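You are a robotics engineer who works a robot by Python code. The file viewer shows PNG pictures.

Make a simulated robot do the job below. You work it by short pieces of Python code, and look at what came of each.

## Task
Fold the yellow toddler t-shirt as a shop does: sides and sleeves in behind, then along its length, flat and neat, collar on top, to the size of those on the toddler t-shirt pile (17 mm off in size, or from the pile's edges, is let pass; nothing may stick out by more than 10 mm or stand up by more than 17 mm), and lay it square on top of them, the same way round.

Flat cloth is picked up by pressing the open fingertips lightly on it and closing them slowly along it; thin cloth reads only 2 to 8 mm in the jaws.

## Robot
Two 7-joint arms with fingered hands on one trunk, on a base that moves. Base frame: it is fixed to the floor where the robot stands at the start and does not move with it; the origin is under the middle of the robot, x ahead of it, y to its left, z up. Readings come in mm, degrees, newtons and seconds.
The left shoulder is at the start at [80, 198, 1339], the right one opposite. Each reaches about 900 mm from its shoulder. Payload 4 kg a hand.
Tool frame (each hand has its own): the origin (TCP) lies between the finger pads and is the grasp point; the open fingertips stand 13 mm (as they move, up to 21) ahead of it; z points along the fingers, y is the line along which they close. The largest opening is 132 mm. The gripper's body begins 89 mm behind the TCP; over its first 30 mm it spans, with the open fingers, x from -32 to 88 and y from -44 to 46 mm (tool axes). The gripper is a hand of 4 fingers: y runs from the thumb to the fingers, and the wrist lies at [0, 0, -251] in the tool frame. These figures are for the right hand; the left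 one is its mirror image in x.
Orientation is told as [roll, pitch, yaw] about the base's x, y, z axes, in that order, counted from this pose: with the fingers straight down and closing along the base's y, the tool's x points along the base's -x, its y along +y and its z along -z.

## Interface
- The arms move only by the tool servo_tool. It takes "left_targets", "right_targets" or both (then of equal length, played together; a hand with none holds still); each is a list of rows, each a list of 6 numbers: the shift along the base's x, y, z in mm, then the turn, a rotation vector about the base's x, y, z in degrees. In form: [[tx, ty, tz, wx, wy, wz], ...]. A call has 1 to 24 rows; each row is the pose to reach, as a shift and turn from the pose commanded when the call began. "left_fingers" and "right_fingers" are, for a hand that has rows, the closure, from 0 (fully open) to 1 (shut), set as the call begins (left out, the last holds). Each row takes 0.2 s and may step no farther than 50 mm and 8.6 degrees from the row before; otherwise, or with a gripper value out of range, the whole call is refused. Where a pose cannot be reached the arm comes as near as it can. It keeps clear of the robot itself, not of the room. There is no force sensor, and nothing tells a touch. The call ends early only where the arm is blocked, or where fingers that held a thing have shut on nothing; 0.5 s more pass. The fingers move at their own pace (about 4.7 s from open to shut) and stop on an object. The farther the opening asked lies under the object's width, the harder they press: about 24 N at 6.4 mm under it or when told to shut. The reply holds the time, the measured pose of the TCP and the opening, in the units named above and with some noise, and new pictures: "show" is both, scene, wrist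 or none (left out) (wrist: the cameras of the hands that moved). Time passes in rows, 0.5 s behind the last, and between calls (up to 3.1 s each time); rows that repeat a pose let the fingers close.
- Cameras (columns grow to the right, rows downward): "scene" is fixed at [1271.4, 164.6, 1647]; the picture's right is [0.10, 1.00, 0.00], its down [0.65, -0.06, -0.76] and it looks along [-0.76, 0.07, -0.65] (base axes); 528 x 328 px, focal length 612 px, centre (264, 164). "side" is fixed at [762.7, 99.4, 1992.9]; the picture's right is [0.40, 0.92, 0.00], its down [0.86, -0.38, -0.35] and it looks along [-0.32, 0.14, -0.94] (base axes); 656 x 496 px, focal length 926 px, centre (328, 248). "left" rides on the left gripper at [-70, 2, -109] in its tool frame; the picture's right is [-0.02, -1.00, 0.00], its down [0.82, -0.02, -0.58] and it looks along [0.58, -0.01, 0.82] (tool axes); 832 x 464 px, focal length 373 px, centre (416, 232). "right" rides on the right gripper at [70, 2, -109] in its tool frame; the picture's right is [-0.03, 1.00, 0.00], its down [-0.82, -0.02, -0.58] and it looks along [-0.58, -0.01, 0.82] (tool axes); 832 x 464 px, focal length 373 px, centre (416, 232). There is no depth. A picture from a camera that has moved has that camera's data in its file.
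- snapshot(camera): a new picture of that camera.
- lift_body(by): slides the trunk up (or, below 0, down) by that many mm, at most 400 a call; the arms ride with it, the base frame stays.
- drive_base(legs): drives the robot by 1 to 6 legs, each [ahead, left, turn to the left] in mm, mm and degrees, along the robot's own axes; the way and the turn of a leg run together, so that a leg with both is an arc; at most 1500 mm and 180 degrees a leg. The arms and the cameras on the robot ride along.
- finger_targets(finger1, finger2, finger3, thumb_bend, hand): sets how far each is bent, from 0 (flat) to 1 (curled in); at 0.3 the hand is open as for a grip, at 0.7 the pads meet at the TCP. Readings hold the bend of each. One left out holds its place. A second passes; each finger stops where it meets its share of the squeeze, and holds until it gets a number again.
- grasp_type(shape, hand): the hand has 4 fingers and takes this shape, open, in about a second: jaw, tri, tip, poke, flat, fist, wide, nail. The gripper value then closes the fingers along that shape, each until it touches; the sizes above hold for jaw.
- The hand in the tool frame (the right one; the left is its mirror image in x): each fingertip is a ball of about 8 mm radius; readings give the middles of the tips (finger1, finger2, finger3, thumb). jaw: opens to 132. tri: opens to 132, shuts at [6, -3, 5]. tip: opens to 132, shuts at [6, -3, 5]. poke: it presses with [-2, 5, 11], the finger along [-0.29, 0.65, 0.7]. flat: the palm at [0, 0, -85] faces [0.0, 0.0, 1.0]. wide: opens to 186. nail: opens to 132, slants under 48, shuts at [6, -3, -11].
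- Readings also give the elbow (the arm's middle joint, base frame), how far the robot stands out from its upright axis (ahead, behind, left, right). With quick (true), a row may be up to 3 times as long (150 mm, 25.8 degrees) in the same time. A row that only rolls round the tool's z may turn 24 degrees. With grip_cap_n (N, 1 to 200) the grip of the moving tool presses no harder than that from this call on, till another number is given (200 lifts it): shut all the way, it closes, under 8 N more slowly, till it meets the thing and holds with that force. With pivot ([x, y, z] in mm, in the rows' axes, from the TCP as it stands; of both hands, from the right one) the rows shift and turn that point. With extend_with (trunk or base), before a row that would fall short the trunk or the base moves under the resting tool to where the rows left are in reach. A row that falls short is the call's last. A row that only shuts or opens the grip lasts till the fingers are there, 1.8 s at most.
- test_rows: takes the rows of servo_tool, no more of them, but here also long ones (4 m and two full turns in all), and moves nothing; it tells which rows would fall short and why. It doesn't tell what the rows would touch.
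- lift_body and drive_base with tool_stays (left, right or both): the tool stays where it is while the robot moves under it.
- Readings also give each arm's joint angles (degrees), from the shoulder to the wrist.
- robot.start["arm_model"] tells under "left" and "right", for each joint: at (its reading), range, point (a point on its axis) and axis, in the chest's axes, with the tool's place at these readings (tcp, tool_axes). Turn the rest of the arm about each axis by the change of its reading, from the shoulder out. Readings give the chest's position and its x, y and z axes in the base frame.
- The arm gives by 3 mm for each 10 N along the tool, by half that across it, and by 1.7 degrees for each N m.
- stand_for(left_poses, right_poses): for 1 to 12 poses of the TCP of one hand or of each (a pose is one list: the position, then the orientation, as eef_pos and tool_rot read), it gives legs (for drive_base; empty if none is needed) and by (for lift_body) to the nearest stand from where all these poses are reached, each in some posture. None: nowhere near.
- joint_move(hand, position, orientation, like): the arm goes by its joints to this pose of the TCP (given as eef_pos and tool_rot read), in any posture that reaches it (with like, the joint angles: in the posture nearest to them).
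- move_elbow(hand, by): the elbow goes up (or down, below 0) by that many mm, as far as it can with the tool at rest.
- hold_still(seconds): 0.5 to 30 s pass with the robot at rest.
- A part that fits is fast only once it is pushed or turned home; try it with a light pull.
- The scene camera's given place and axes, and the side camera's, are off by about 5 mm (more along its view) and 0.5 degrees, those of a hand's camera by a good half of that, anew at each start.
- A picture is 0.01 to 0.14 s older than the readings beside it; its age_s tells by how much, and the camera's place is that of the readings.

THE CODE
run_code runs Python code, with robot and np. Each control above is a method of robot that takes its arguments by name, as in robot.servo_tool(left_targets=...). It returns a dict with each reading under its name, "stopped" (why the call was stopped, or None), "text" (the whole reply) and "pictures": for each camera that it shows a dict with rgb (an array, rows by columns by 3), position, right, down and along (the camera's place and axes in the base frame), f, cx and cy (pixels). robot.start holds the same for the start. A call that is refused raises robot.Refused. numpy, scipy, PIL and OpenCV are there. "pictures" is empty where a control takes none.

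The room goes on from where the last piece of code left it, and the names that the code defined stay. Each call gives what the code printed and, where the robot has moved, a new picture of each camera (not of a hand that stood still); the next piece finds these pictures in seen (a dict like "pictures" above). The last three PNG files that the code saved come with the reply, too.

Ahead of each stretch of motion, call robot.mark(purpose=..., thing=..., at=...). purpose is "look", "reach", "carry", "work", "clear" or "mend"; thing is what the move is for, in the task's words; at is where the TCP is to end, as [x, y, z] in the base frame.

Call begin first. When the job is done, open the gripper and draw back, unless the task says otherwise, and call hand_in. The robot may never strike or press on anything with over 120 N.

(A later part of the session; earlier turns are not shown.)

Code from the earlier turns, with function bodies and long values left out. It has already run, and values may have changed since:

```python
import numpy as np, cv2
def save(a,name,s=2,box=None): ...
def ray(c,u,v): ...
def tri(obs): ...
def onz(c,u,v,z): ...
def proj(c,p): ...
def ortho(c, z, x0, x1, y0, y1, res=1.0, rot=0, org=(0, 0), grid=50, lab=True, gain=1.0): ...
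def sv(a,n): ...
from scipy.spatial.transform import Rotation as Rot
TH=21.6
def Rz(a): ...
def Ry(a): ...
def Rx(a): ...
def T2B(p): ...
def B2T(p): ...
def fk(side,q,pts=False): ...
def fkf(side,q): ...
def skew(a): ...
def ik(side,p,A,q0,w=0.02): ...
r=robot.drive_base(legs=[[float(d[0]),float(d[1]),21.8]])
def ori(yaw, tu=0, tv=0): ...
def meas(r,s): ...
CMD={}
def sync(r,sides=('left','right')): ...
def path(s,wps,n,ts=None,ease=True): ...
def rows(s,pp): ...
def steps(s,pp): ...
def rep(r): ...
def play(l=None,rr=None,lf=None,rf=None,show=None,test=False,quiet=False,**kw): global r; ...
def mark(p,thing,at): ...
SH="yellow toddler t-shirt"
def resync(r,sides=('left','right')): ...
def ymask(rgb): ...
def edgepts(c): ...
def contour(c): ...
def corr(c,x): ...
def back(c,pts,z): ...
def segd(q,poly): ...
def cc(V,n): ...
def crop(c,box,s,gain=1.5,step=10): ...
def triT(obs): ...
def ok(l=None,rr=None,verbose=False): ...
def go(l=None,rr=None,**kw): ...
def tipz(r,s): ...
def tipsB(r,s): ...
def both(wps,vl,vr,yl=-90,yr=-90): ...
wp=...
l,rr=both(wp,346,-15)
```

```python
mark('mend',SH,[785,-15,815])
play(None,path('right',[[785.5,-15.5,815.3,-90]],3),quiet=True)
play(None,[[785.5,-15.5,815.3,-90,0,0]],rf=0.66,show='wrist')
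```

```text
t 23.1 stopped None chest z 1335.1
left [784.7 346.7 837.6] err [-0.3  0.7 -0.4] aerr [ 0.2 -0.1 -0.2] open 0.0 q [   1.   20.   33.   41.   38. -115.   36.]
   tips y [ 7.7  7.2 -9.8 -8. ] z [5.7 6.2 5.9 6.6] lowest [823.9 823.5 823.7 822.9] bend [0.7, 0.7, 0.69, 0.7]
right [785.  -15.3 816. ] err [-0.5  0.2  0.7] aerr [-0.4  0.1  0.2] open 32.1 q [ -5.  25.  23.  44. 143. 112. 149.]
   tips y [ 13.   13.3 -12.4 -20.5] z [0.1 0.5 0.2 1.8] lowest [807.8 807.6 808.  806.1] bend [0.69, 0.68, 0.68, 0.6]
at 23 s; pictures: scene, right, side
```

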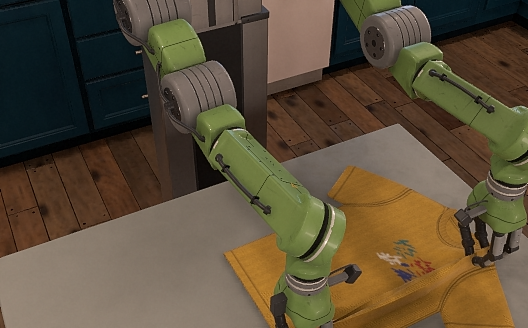

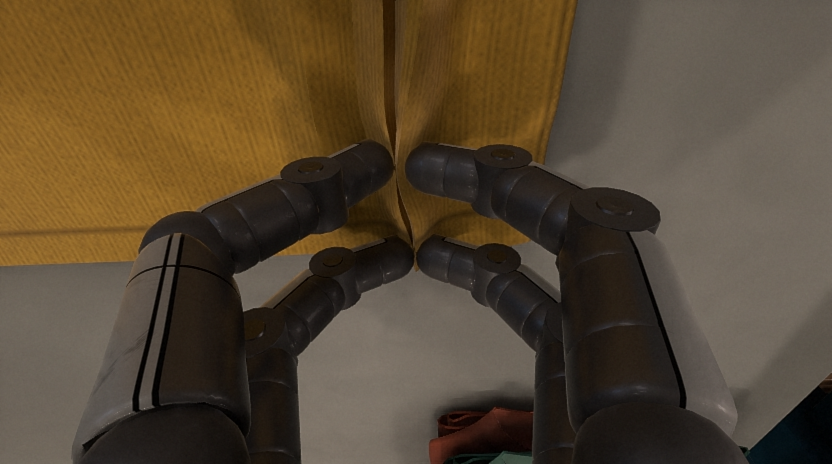

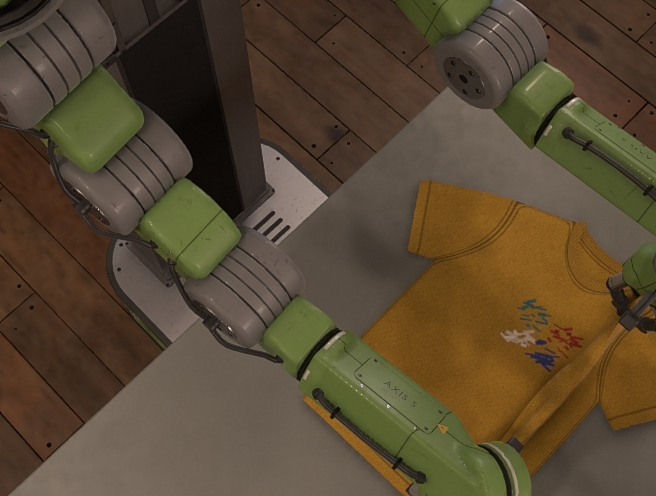

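```python
r=robot.hold_still(seconds=0.7);rep(r)
c=robot.snapshot(camera='right')['pictures']['right'];sv(crop(c,(250,0,590,330),3,1.4,20),'a.png')
```

```text
t 24.5 stopped None chest z 1335.1
left [784.6 346.7 837.7] err [-0.4  0.7 -0.3] aerr [ 0.2 -0.1 -0.2] open 0.0 q [   1.   20.   33.   41.   38. -115.   36.]
   tips y [ 7.7  7.2 -9.8 -8. ] z [5.7 6.2 5.9 6.6] lowest [824.  823.6 823.8 823. ] bend [0.7, 0.7, 0.69, 0.7]
right [785.  -15.3 816.7] err [-0.5  0.2  1.4] aerr [-0.4 -0.   0.2] open 16.4 q [ -5.  25.  23.  44. 143. 112. 148.]
   tips y [ 13.6  14.2 -13.5 -15.9] z [5.1 4.8 5.1 4. ] lowest [803.5 804.  803.7 804.6] bend [0.67, 0.67, 0.67, 0.64]
at 25 s; pictures: scene, right, side, a.png
```

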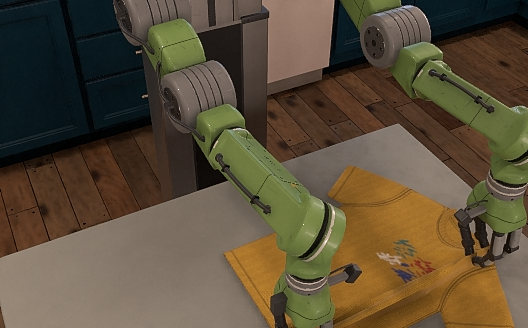

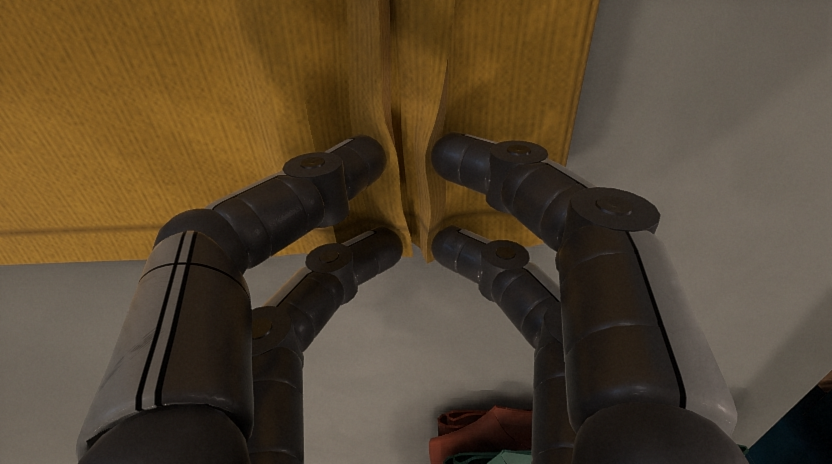

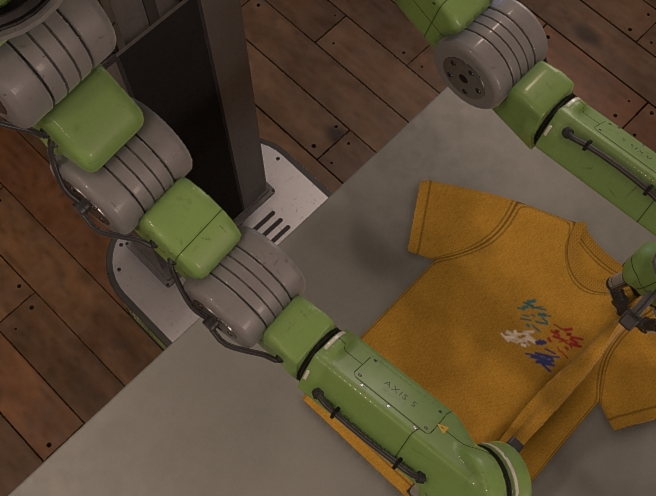

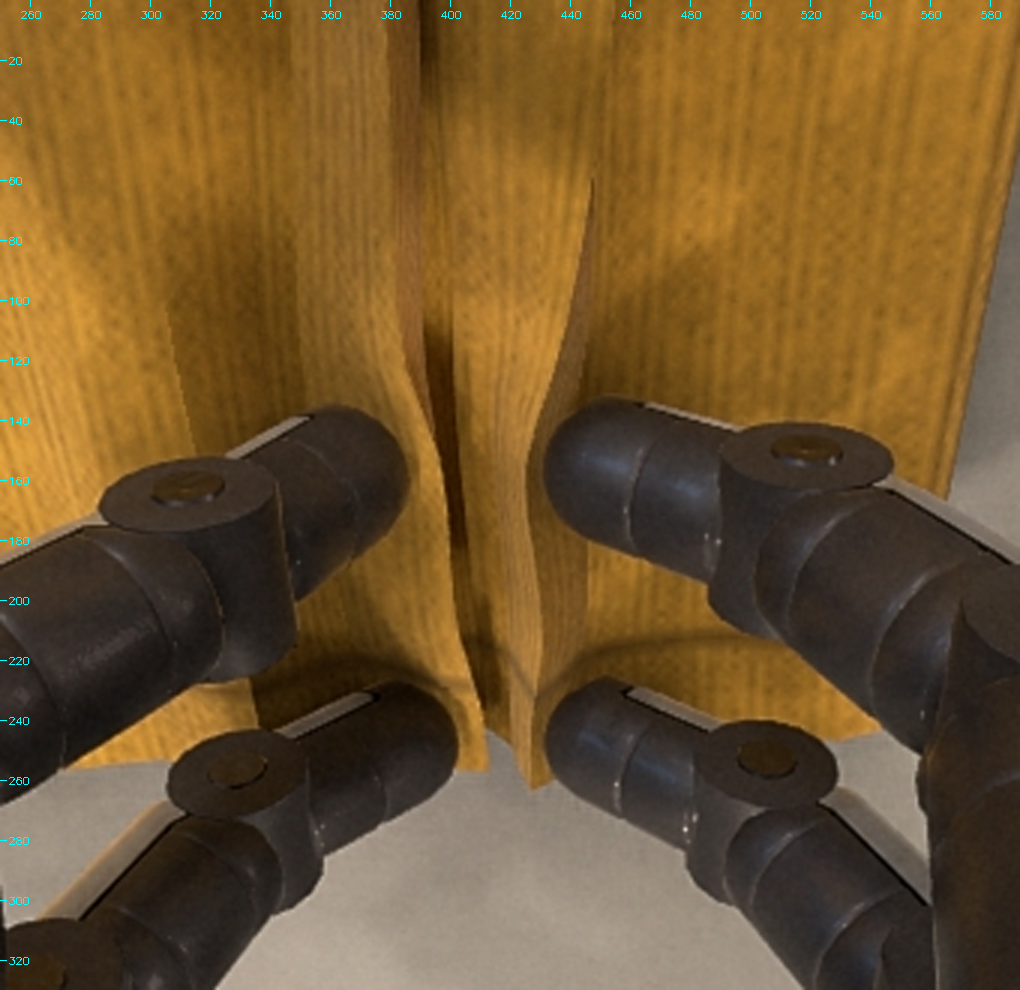

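```python
play(None,[[785.5,-15.5,816.2,-90,0,0]]*4,show='wrist')
sv(crop(r['pictures']['right'],(250,0,590,330),3,1.4,20),'a.png')
```

```text
t 25.4 stopped None chest z 1335.1
left [784.5 346.7 837.7] err [-0.5  0.7 -0.3] aerr [ 0.2 -0.1 -0.2] open 0.0 q [   1.   20.   33.   41.   38. -115.   36.]
   tips y [ 7.7  7.2 -9.8 -8. ] z [5.7 6.2 5.9 6.6] lowest [824.  823.6 823.8 823. ] bend [0.7, 0.7, 0.69, 0.7]
right [784.8 -15.5 817.2] err [-0.7  0.   1. ] aerr [-0.4  0.1  0.2] open 16.2 q [ -5.  24.  23.  44. 143. 112. 148.]
   tips y [ 13.6  14.2 -13.5 -16.7] z [5.1 4.8 5.1 5.2] lowest [804.  804.5 804.3 803.9] bend [0.67, 0.67, 0.67, 0.64]
at 25 s; pictures: scene, side, a.png
```

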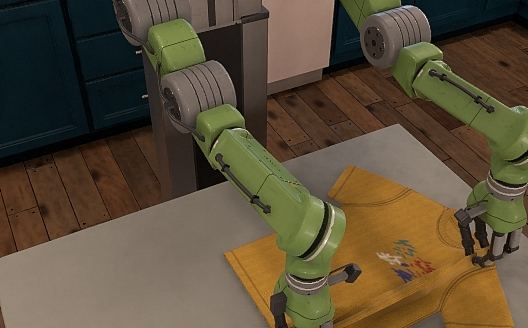

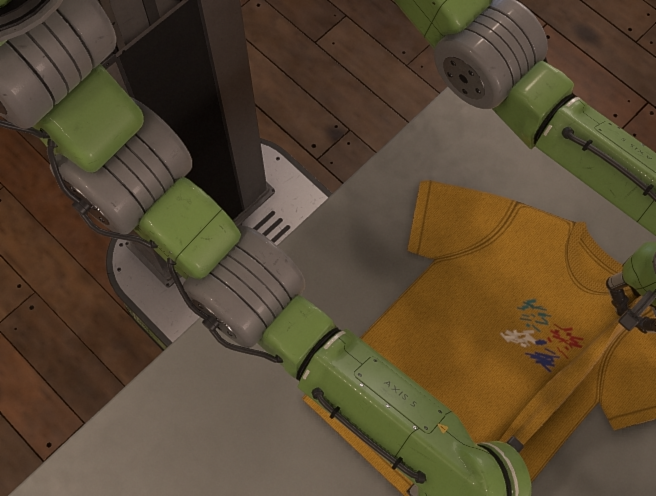

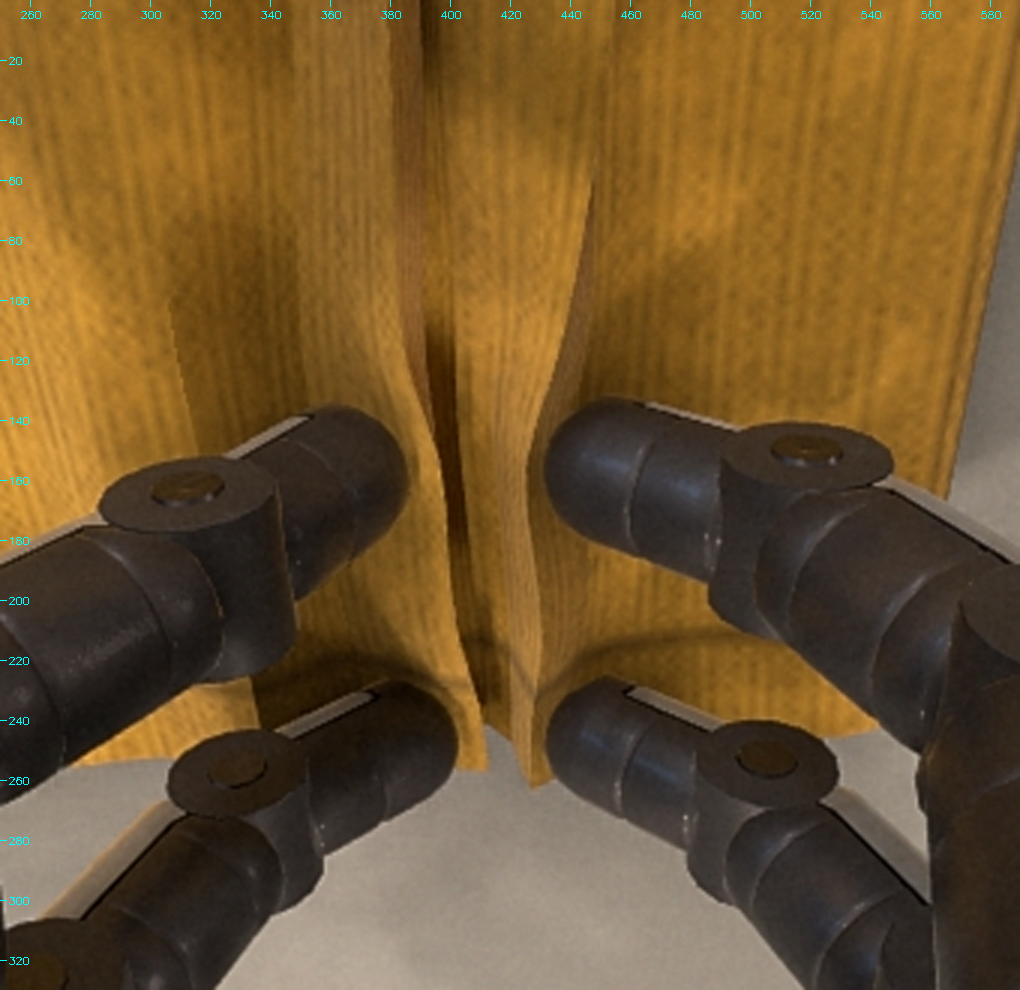

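```python
play(None,[[785.5,-15.5,816.2,-90,0,0]]*7,rf=0.62,show='wrist')
sv(crop(r['pictures']['right'],(250,0,590,330),3,1.4,20),'a.png')
```

```text
t 27.6 stopped None chest z 1335.1
left [784.6 346.6 837.6] err [-0.4  0.6 -0.4] aerr [ 0.2 -0.1 -0.2] open 0.0 q [   1.   20.   33.   41.   38. -115.   36.]
   tips y [ 7.7  7.2 -9.8 -8. ] z [5.7 6.2 5.9 6.6] lowest [823.9 823.5 823.7 822.9] bend [0.7, 0.7, 0.69, 0.7]
right [784.8 -15.5 817. ] err [-0.7  0.   0.8] aerr [-0.4 -0.   0.2] open 50.4 q [ -5.  24.  23.  44. 143. 112. 148.]
   tips y [ 32.4  32.6 -33.7 -33.5] z [5.  4.8 4.9 4.7] lowest [803.9 804.3 804.2 804.2] bend [0.55, 0.55, 0.55, 0.55]
at 28 s; pictures: scene, right, side, a.png
```

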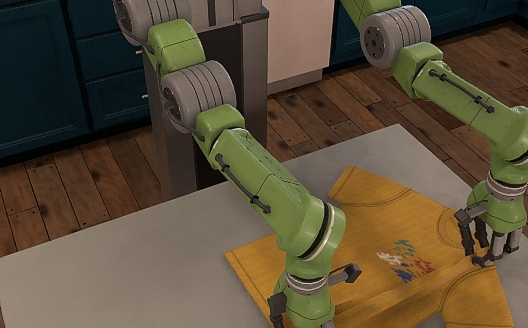

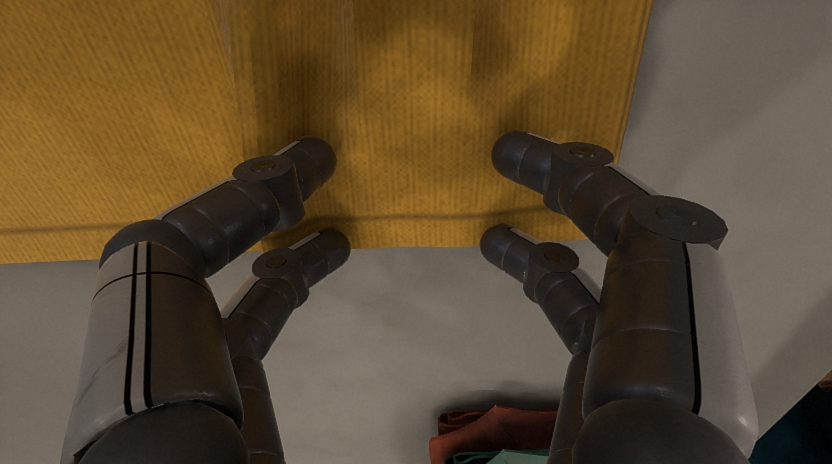

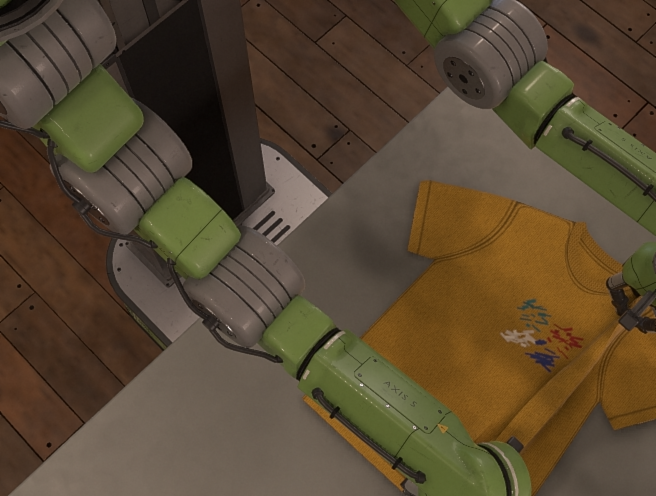

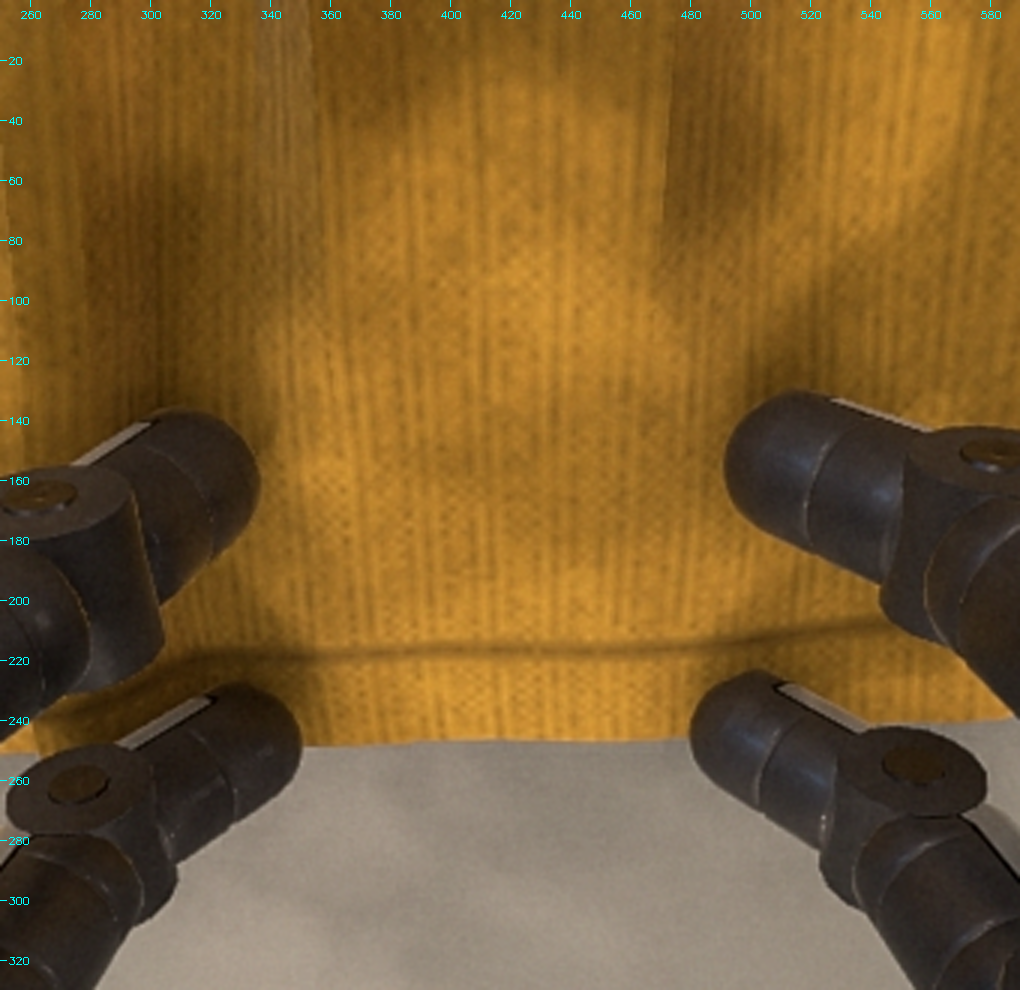

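```python
sv(ortho(cc(seen,'right'),804,680,900,-70,60,res=0.25,rot=TH,grid=10,gain=1.3),'a.png')
```

```text
at 28 s; pictures: a.png
```

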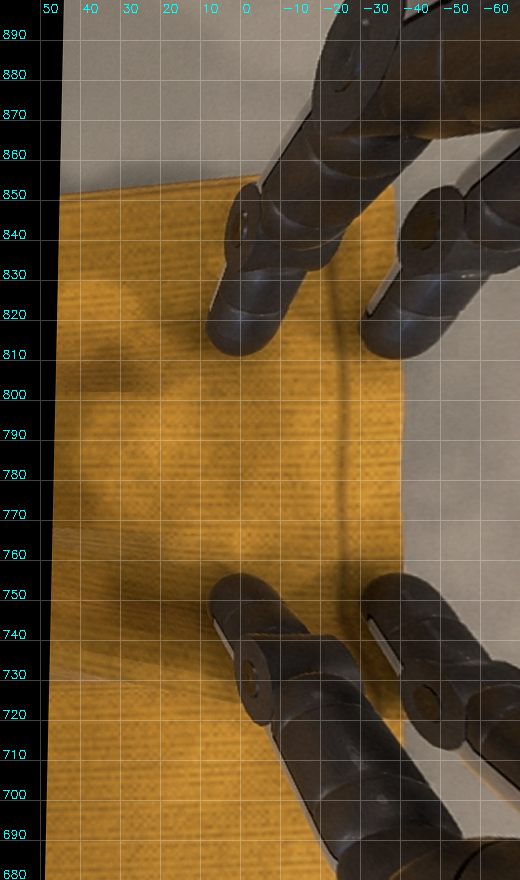

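```python
play(None,[[784.8,-14.5,822,-90,0,0]]*2,quiet=True)
play(None,[[784.8,-13.5,822,-90,0,0]]*3,rf=0.79)
play(None,[[784.8,-13.5,818,-90,0,0],[784.8,-13.5,815.8,-90,0,0]],show='wrist');sv(crop(r['pictures']['right'],(250,0,590,330),3,1.4,20),'a.png')
play(None,[[784.8,-13.5,815.8,-90,0,0]]*7,rf=1,show='wrist')
sv(crop(r['pictures']['right'],(250,0,590,330),3,1.4,20),'b.png')
```

```text
t 29.8 stopped None chest z 1335.1
left [784.6 346.7 837.6] err [-0.4  0.7 -0.4] aerr [ 0.2 -0.1 -0.2] open 0.0 q [   1.   20.   33.   41.   38. -115.   36.]
   tips y [ 7.7  7.2 -9.8 -8. ] z [5.7 6.2 5.9 6.6] lowest [823.9 823.5 823.7 822.9] bend [0.7, 0.7, 0.69, 0.7]
right [784.5 -13.5 822.5] err [-0.3 -0.   0.5] aerr [-0.4  0.1  0.2] open 26.9 q [ -6.  24.  24.  45. 142. 114. 148.]
   tips y [ 21.   20.8 -21.9 -21.6] z [5.5 4.4 5.  4.9] lowest [808.8 810.2 809.7 809.5] bend [0.62, 0.62, 0.62, 0.62]
t 30.5 stopped None chest z 1335.1
left [784.6 346.6 837.6] err [-0.4  0.6 -0.4] aerr [ 0.2 -0.1 -0.2] open 0.0 q [   1.   20.   33.   41.   38. -115.   36.]
   tips y [ 7.7  7.2 -9.8 -8. ] z [5.7 6.2 5.9 6.6] lowest [823.9 823.5 823.7 822.9] bend [0.7, 0.7, 0.69, 0.7]
right [784.7 -13.  816.8] err [-0.1  0.5  1. ] aerr [-0.3  0.1  0.2] open 27.1 q [ -6.  25.  23.  44. 143. 112. 149.]
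   tips y [ 21.   20.8 -21.9 -21.6] z [5.5 4.4 5.  4.9] lowest [803.2 804.5 803.9 803.8] bend [0.62, 0.62, 0.62, 0.62]
t 33.7 stopped None chest z 1335.1
left [784.4 346.8 837.7] err [-0.6  0.8 -0.3] aerr [ 0.2 -0.1 -0.2] open 0.0 q [   1.   20.   33.   41.   38. -115.   36.]
   tips y [ 7.7  7.2 -9.8 -8. ] z [5.7 6.2 5.9 6.6] lowest [824.  823.6 823.8 823. ] bend [0.7, 0.7, 0.69, 0.7]
right [784.8 -12.8 817.8] err [-0.   0.7  2. ] aerr [-0.3 -0.   0.2] open 0.0 q [ -6.  24.  23.  44. 143. 112. 149.]
   tips y [ 8.3  8.6 -8.4 -5.4] z [7.3 6.2 5.6 5.4] lowest [802.4 803.7 804.3 804.3] bend [0.69, 0.7, 0.7, 0.7]
at 34 s; pictures: scene, right, side, a.png, b.png
```

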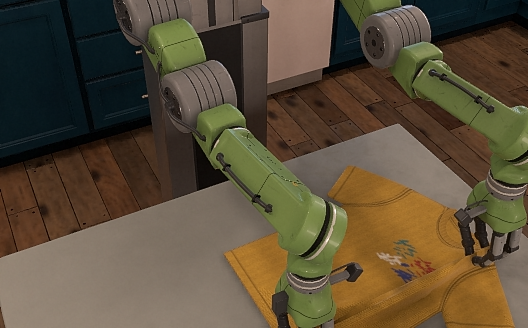

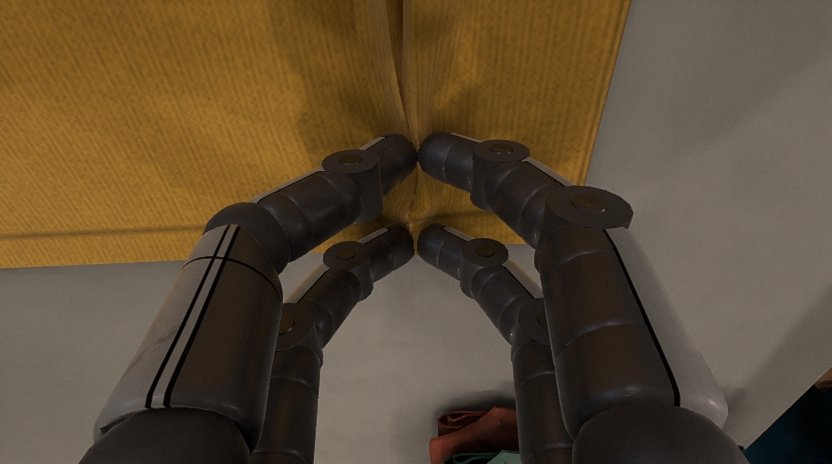

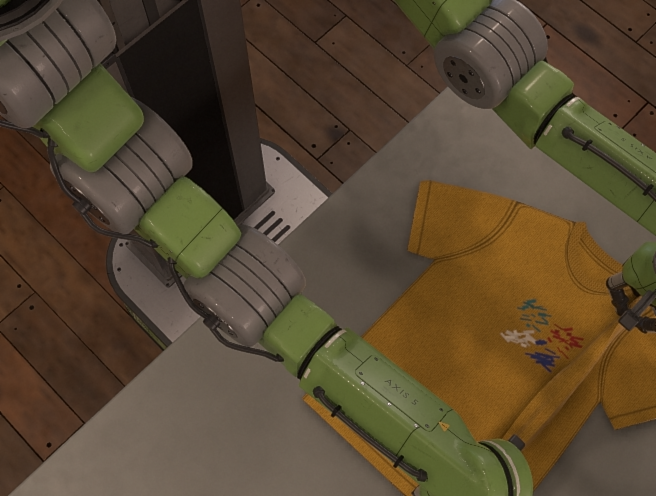

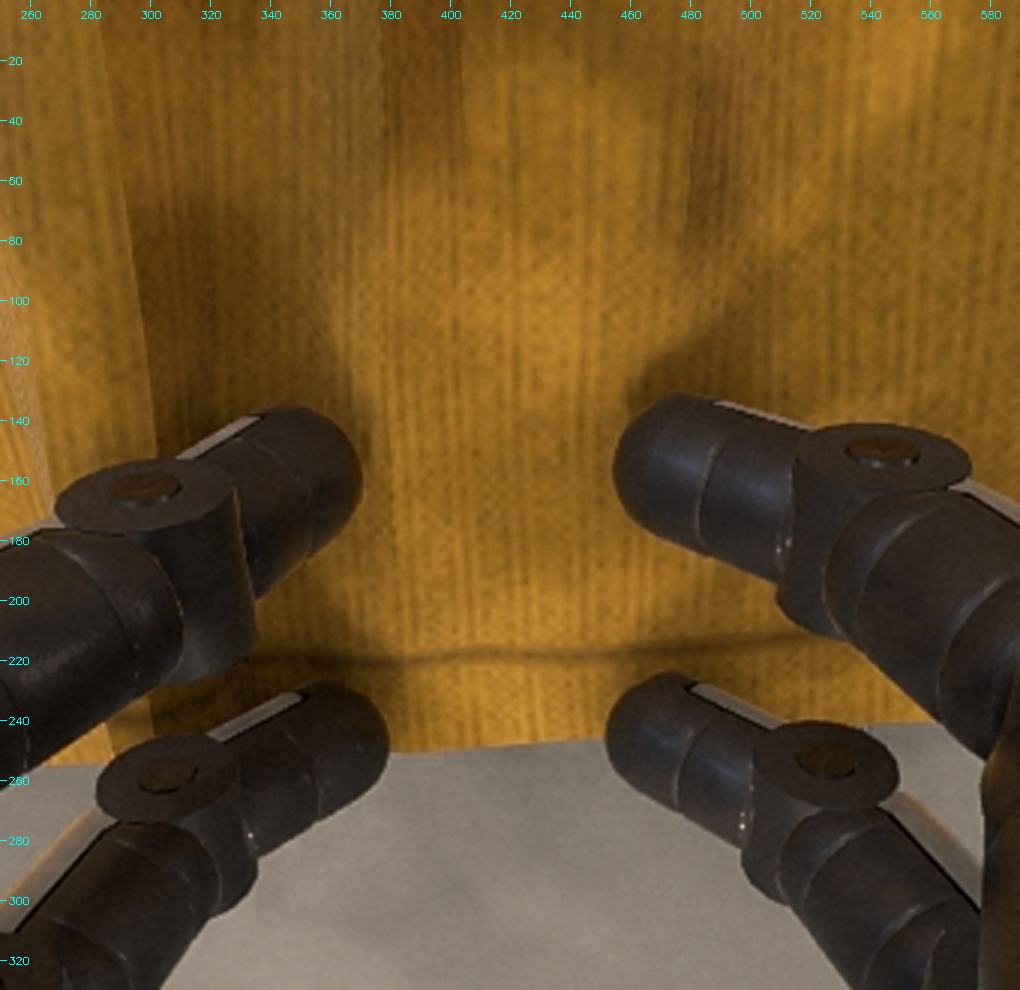

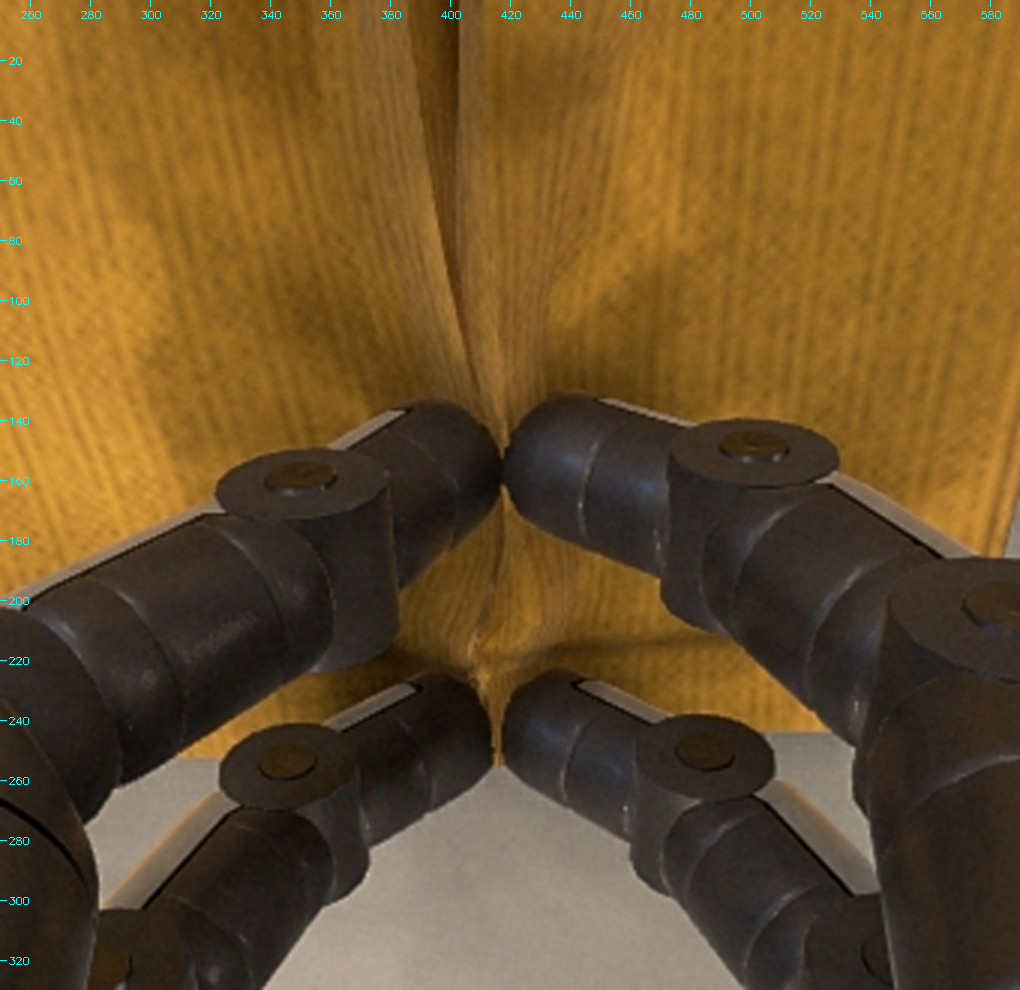

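```python
VL,VR=347.5,-15
wp=[(790,890,5),(805,980,20),(840,1090,40),(880,1185,54),(860,1160,50),(760,1060,40),(660,958,30),(560,852,19),(520,820,15)]
l,rr=both(wp,VL,VR)
print(ok(l,rr,True))
mark('work',SH,[520,VR,820])
go(path('left',[[790,VL,890,-90,5]],6),path('right',[[790,VR,890,-90,5]],6),show='wrist')
```

```text
step too big left (np.float64(145.7), np.float64(20.0))
False
t 35.5 stopped None chest z 1335.1
left [789.6 348.1 889. ] err [-0.4  0.6 -1. ] aerr [-0.1 -0.2  0. ] open 0.0 q [   2.   13.   42.   47.   42. -121.   40.]
   tips y [ 7.7  7.2 -9.8 -8. ] z [5.7 6.2 5.9 6.6] lowest [876.1 875.4 874.2 873.7] bend [0.7, 0.7, 0.69, 0.7]
right [789.7 -14.5 890.6] err [-0.3  0.5  0.6] aerr [-0.   0.2  0.2] open 0.0 q [ -5.  17.  35.  53. 136. 124. 142.]
   tips y [ 8.3  8.6 -8.4 -5.4] z [7.3 6.2 5.6 5.4] lowest [876.  877.1 876.3 876.8] bend [0.69, 0.7, 0.7, 0.7]
at 36 s; pictures: scene, right, left, side
```

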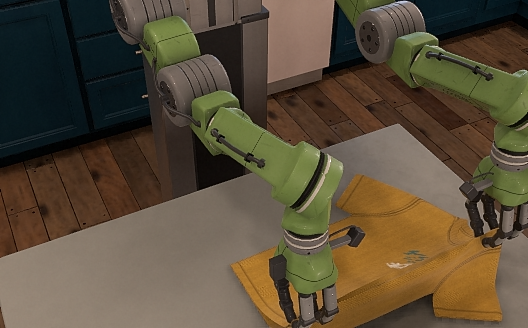

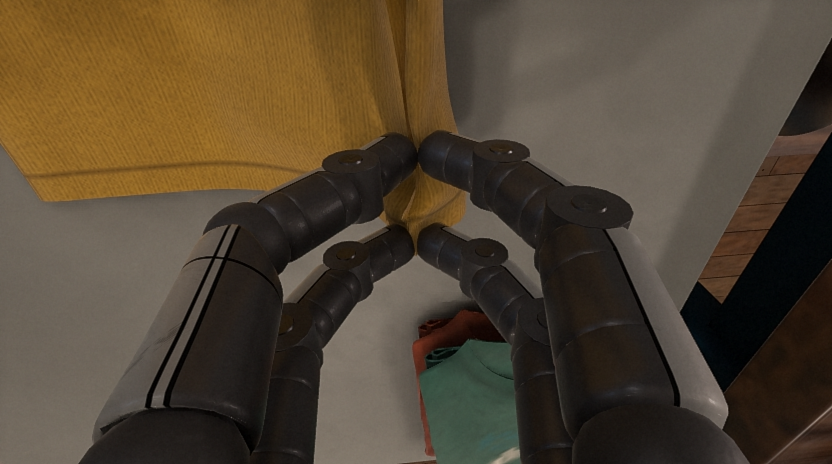

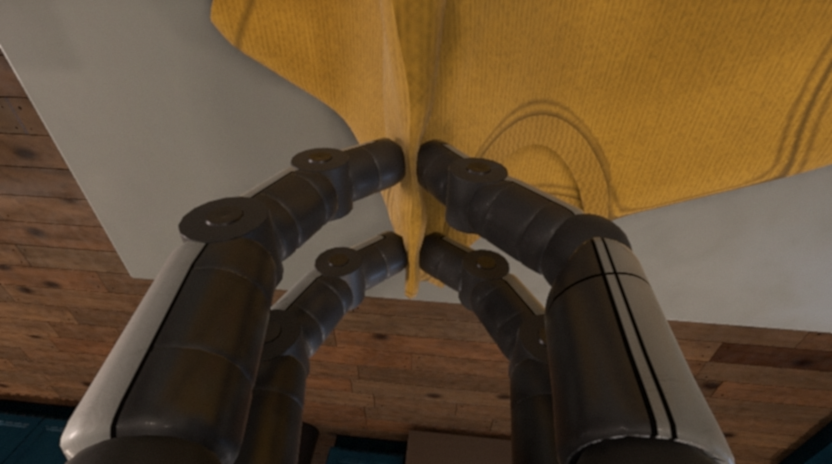

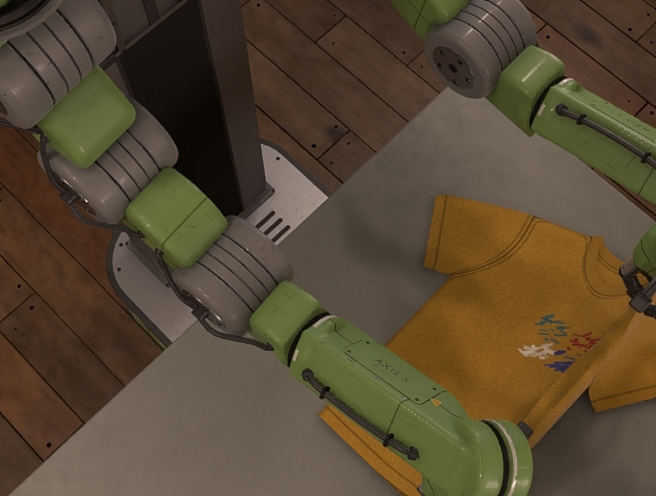

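```python
def okl(l=None,rr=None):
    a={}
    if l is not None:a['left_targets']=rows('left',np.array(l,float))
    if rr is not None:a['right_targets']=rows('right',np.array(rr,float))
    t=robot.test_rows(**a)['text'];t=t.split('left fingertips')[0].split('right fingertips')[0];print(t);return 'would fall short' not in t
l,rr=both(wp[1:],VL,VR)
assert okl(l,rr)
l,rr=both([(805,980,20),(840,1090,40),(880,1185,54)],VL,VR)
go(path('left',l,15),path('right',rr,15),show='wrist')
```

```text
every row is in reach

t 39.6 stopped None chest z 1335.1
left [ 879.6  347.6 1185. ] err [-0.4  0.1  0. ] aerr [ 0.1 -0.1 -0.2] open 0.0 q [   2.    6.   58.   74.   34. -102.   30.]
   tips y [ 8.4  7.2 -9.1 -7.4] z [6.2 6.2 5.8 5. ] lowest [1180.1 1179.2 1166.3 1168. ] bend [0.69, 0.7, 0.69, 0.7]
right [ 880.   -14.8 1186. ] err [-0.   0.2  1. ] aerr [-0.1 -0.1  0. ] open 0.0 q [ -7.  13.  45.  84. 140. 107. 150.]
   tips y [ 8.3  8.6 -7.  -5.4] z [7.3 6.2 5.9 5.4] lowest [1180.4 1181.4 1168.9 1170.4] bend [0.69, 0.7, 0.7, 0.7]
at 40 s; pictures: scene, right, left, side
```

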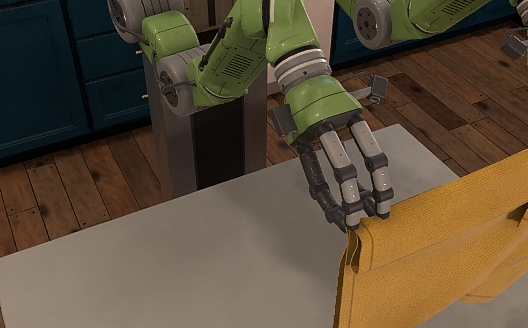

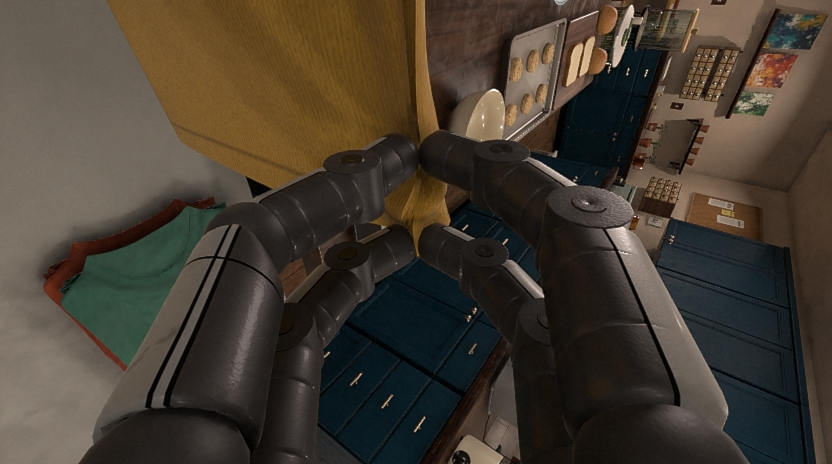

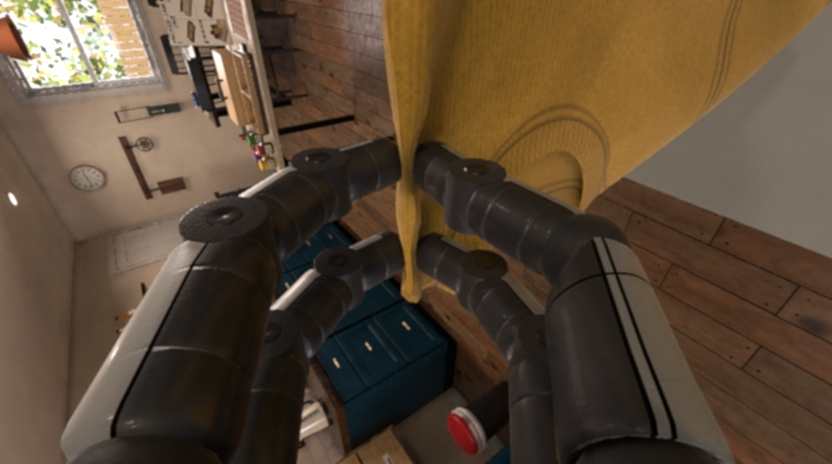

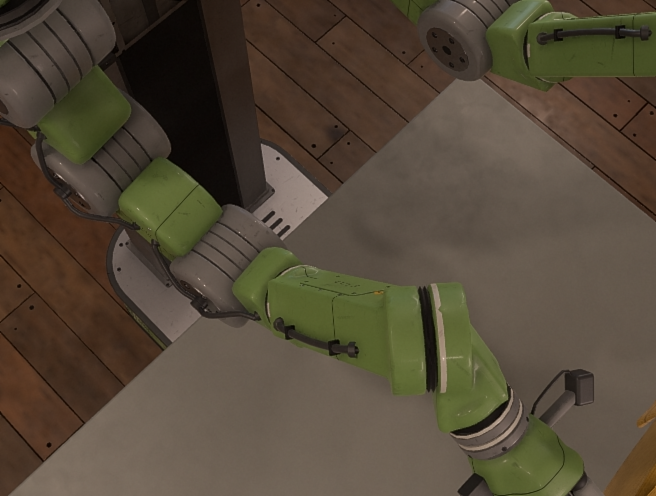

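```python
BASE=np.array([175.6,138.6,0]);HEAD=-0.1
def equiv(w,base,head):
    # pose w (table frame) for a robot at base/head -> the same pose relative to the robot as it stands now
    Rr=Rz(HEAD-head);p=BASE+Rr@(np.array(w[:3],float)-np.array([base[0],base[1],0]));return p,Rr@ori(*w[3:6])
def trows(s,poses):
    p0,A0=CMD[s];return [[round(float(x),2) for x in np.r_[T2B(p-p0),T2B(Rot.from_matrix(A@A0.T).as_rotvec(degrees=True))]] for p,A in poses]
def ttest(l,rr):
    t=robot.test_rows(left_targets=trows('left',l),right_targets=trows('right',rr))['text'];return t.split('left fingertips')[0].strip()
def E(ws,base=None,head=None):
    if base is None: base,head=BASE,HEAD
    return [equiv(list(w)+[0]*(6-len(w)),base,head) for w in ws]
pre_l=E([[700,347,950,-90,15]]);pre_r=E([[700,-15,950,-90,15]])
for gap in(200,140,100,60):
    print(gap,ttest(pre_l+E([[620,139+gap/2,830,-90]]),pre_r+E([[620,139-gap/2,830,-90]])))
def clear(ql,qr):
    def caps(s,q):
        p,A,Ps=fk(s,q,True);cam=p+A@np.array([-70 if s=='left' else 70,0,-109])
        return [(Ps[1],Ps[2],62),(Ps[2],Ps[3],62),(Ps[3],Ps[5],50),(Ps[5],Ps[6],50),(Ps[6],p-A[:,2]*100,45),(cam,cam,22)]
    best=(1e9,)
    for i,(a,b,r1) in enumerate(caps('left',ql)):
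        for j,(c,d,r2) in enumerate(caps('right',qr)):
            t=np.linspace(0,1,12)[:,None];D=np.linalg.norm((a+(b-a)*t)[:,None]-(c+(d-c)*t)[None],axis=2).min()-r1-r2
            if D<best[0]:best=(round(D),i,j)
    return best
for base,head in(((100,-200),20),((100,-280),30),((100,-120),20)):
    for yl in(0,-180):
        l=pre_l+E([[520,340,900,-90 if yl else -45]])+E([[425,100,880,yl/2-20],[425,-25,820,yl]],base,head)
        rr=pre_r+E([[650,-60,900,0]])+E([[600,-120,900,100],[560,-25,820,180]],base,head)
        print(base,head,yl,ttest(l,rr))
```

```text
200 every row is in reach
140 every row is in reach
100 every row is in reach
60 left hand would fall short: row 2 (row 2: the arm would meet the other arm; short by 34.0 mm and 2.0 degrees; another posture of the arm reaches the last pose; with extend_with the robot looks for a place from which the rows are in reach)
right hand would fall short: row 2 (row 2: the arm would meet the other arm; short by 20.0 mm and 2.0 degrees; another posture of the arm reaches the last pose; with extend_with the robot looks for a place from which the rows are in reach)
(100, -200) 20 0 right hand would fall short: row 4 (row 4: joint 7 at its end (1 is at the shoulder); short by 54.0 mm and 118.0 degrees; another posture of the arm reaches the last pose; with extend_with the robot looks for a place from which the rows are in reach)
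(100, -200) 20 -180 right hand would fall short: row 4 (row 4: joint 7 at its end (1 is at the shoulder); short by 54.0 mm and 118.0 degrees; another posture of the arm reaches the last pose; with extend_with the robot looks for a place from which the rows are in reach)
(100, -280) 30 0 right hand would fall short: row 4 (row 4: joint 7 at its end (1 is at the shoulder); short by 57.0 mm and 124.0 degrees; another posture of the arm reaches the last pose; with extend_with the robot looks for a place from which the rows are in reach)
(100, -280) 30 -180 right hand would fall short: row 4 (row 4: joint 7 at its end (1 is at the shoulder); short by 57.0 mm and 124.0 degrees; another posture of the arm reaches the last pose; with extend_with the robot looks for a place from which the rows are in reach)
(100, -120) 20 0 left hand would fall short: row 4 (row 4: the arm would meet the other arm; short by 17.0 mm and 3.0 degrees; another posture of the arm reaches the last pose; with extend_with the robot looks for a place from which the rows are in reach)
right hand would fall short: row 4 (row 4: joint 7 at its end (1 is at the shoulder); short by 51.0 mm and 110.0 degrees; another posture of the arm reaches the last pose; with extend_with the robot looks for a place from which the rows are in reach)
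(100, -120) 20 -180 left hand would fall short: row 4 (row 4: the arm would meet the other arm; short by 10.0 mm and 5.0 degrees; another posture of the arm reaches the last pose; with extend_with the robot looks for a place from which the rows are in reach)
right hand would fall short: row 4 (row 4: joint 7 at its end (1 is at the shoulder); short by 51.0 mm and 110.0 degrees; another posture of the arm reaches the last pose; with extend_with the robot looks for a place from which the rows are in reach)
at 41 s; pictures: scene, side
```

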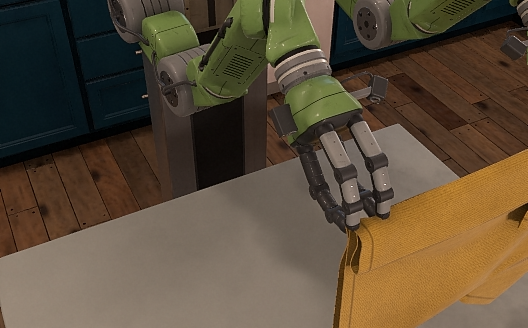

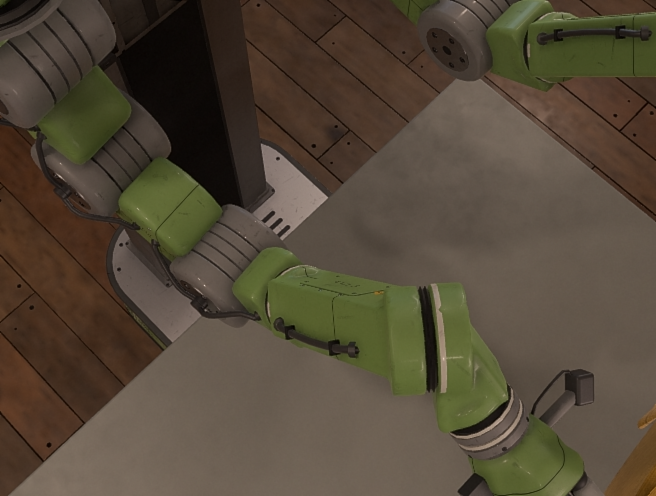

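```python
def unwrap(rv,prev):
    a=np.linalg.norm(rv)
    if a<1e-6: return rv
    c=[rv*(a+k*360)/a for k in(-1,0,1)];return min(c,key=lambda x:np.linalg.norm(x-prev))
def trows(s,poses):
    p0,A0=CMD[s];out=[];prev=np.zeros(3)
    for p,A in poses:
        prev=unwrap(Rot.from_matrix(A@A0.T).as_rotvec(degrees=True),prev);out.append([round(float(x),2) for x in np.r_[T2B(p-p0),T2B(prev)]])
    return out
def short(t): return ' | '.join(x[:125] for x in t.split('\n'))
pre_l=E([[700,347,950,-90,15],[600,340,900,-90],[560,340,900,-90],[520,340,900,-90]]);pre_r=E([[700,-15,950,-90,15],[650,-60,900,-45],[650,-60,900,20],[650,-60,900,80]])
print('right far')
for base,head in(((100,-200),20),((100,-280),30),((100,-160),10),((100,-160),30),((100,-120),30)):
    for yl in(0,-180):
        l=pre_l+E([[425,100,880,yl/2-20],[425,-25,820,yl]],base,head)
        rr=pre_r+E([[600,-120,900,140],[560,-25,820,180]],base,head)
        print(base,head,yl,short(ttest(l,rr)))
print('left far at pile')
for base,head in(((290,130),-40),((290,130),-25),((300,60),-30),((260,160),-35)):
    for tn,tf in((0,0),(15,0),(25,0)):
        l=pre_l+E([[900,0,900,-140],[950,-180,855,-180,-tf]],base,head)
        rr=pre_r[:2]+pre_r[1:2]*2+E([[700,-200,900,-20],[815,-190,855,0,tn]],base,head)
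        print(base,head,tn,short(ttest(l,rr)))
```

```text
right far
(100, -200) 20 0 every row is in reach
(100, -200) 20 -180 every row is in reach
(100, -280) 30 0 every row is in reach
(100, -280) 30 -180 every row is in reach
(100, -160) 10 0 every row is in reach
(100, -160) 10 -180 every row is in reach
(100, -160) 30 0 every row is in reach
(100, -160) 30 -180 every row is in reach
(100, -120) 30 0 every row is in reach
(100, -120) 30 -180 every row is in reach
left far at pile
(290, 130) -40 0 left hand would fall short: row 6 (row 6: the arm is stretched; short by 16.0 mm and 3.0 degrees; the last pose is in reach w
(290, 130) -40 15 left hand would fall short: row 6 (row 6: the arm is stretched; short by 16.0 mm and 3.0 degrees; the last pose is in reach w
(290, 130) -40 25 left hand would fall short: row 6 (row 6: the arm is stretched; short by 16.0 mm and 3.0 degrees; the last pose is in reach w
(290, 130) -25 0 left hand would fall short: row 6 (row 6: the arm is stretched; short by 74.0 mm and 15.0 degrees; no clear posture reaches t
(290, 130) -25 15 left hand would fall short: row 6 (row 6: the arm is stretched; short by 74.0 mm and 15.0 degrees; no clear posture reaches t
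(290, 130) -25 25 left hand would fall short: row 6 (row 6: the arm is stretched; short by 74.0 mm and 15.0 degrees; no clear posture reaches t
(300, 60) -30 0 every row is in reach
(300, 60) -30 15 every row is in reach
(300, 60) -30 25 every row is in reach
(260, 160) -35 0 left hand would fall short: row 6 (row 6: the arm is stretched; short by 82.0 mm and 18.0 degrees; no clear posture reaches t | right hand would fall short: row 6 (row 6: the arm is stretched; short by 10.0 mm and 2.0 degrees; the last pose is in reach 
(260, 160) -35 15 left hand would fall short: row 6 (row 6: the arm is stretched; short by 82.0 mm and 18.0 degrees; no clear posture reaches t
(260, 160) -35 25 left hand would fall short: row 6 (row 6: the arm is stretched; short by 82.0 mm and 18.0 degrees; no clear posture reaches t
at 41 s; pictures: scene, side
```

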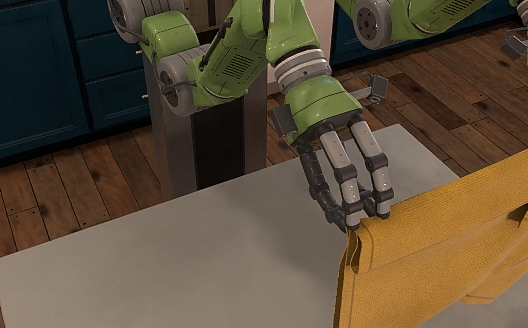

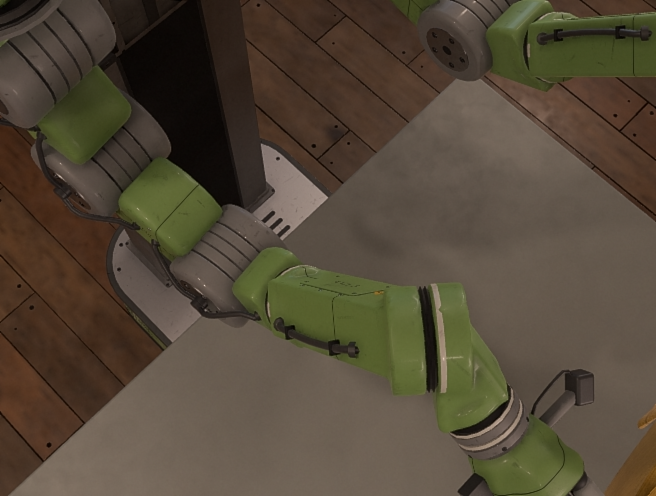

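```python
def lay(dv):
    W=[(835,1135,47,dv*0.3),(745,1040,37,dv),(645,942,27,dv),(560,862,18,dv)]
    return [[u,VL+d,z,-90,t,0] for u,z,t,d in W],[[u,VR+d,z,-90,t,0] for u,z,t,d in W]
l,rr=lay(0)
for ue,t in((495,12),(495,8),(505,12)):
    print(ue,t);okl(l+[[ue,VL,819,-90,t,0]],rr+[[ue,VR,819,-90,t,0]])
mark('work',SH,[497,VR,819])
go(path('left',l,20),path('right',rr,20),show='wrist')
```

```text
495 12
every row is in reach

495 8
every row is in reach

505 12
every row is in reach

t 46.1 stopped None chest z 1334.8
left [559.8 347.5 861.8] err [-0.2  0.  -0.2] aerr [-0.1 -0.1 -0.2] open 0.0 q [   4.  -45.   45.  106.   36. -108.   30.]
   tips y [ 8.4  7.2 -9.1 -7.4] z [6.2 6.2 5.8 5. ] lowest [850.5 850.1 845.4 846.8] bend [0.69, 0.7, 0.69, 0.7]
right [559.6 -14.9 862.9] err [-0.4  0.1  0.9] aerr [ 0.  -0.1 -0. ] open 0.0 q [-12. -39.  37. 111. 140. 112. 155.]
   tips y [ 8.3  6.6 -7.  -5.4] z [7.3 6.6 5.9 5.4] lowest [850.5 850.7 847.1 848.1] bend [0.69, 0.7, 0.7, 0.7]
at 46 s; pictures: scene, right, left, side
```

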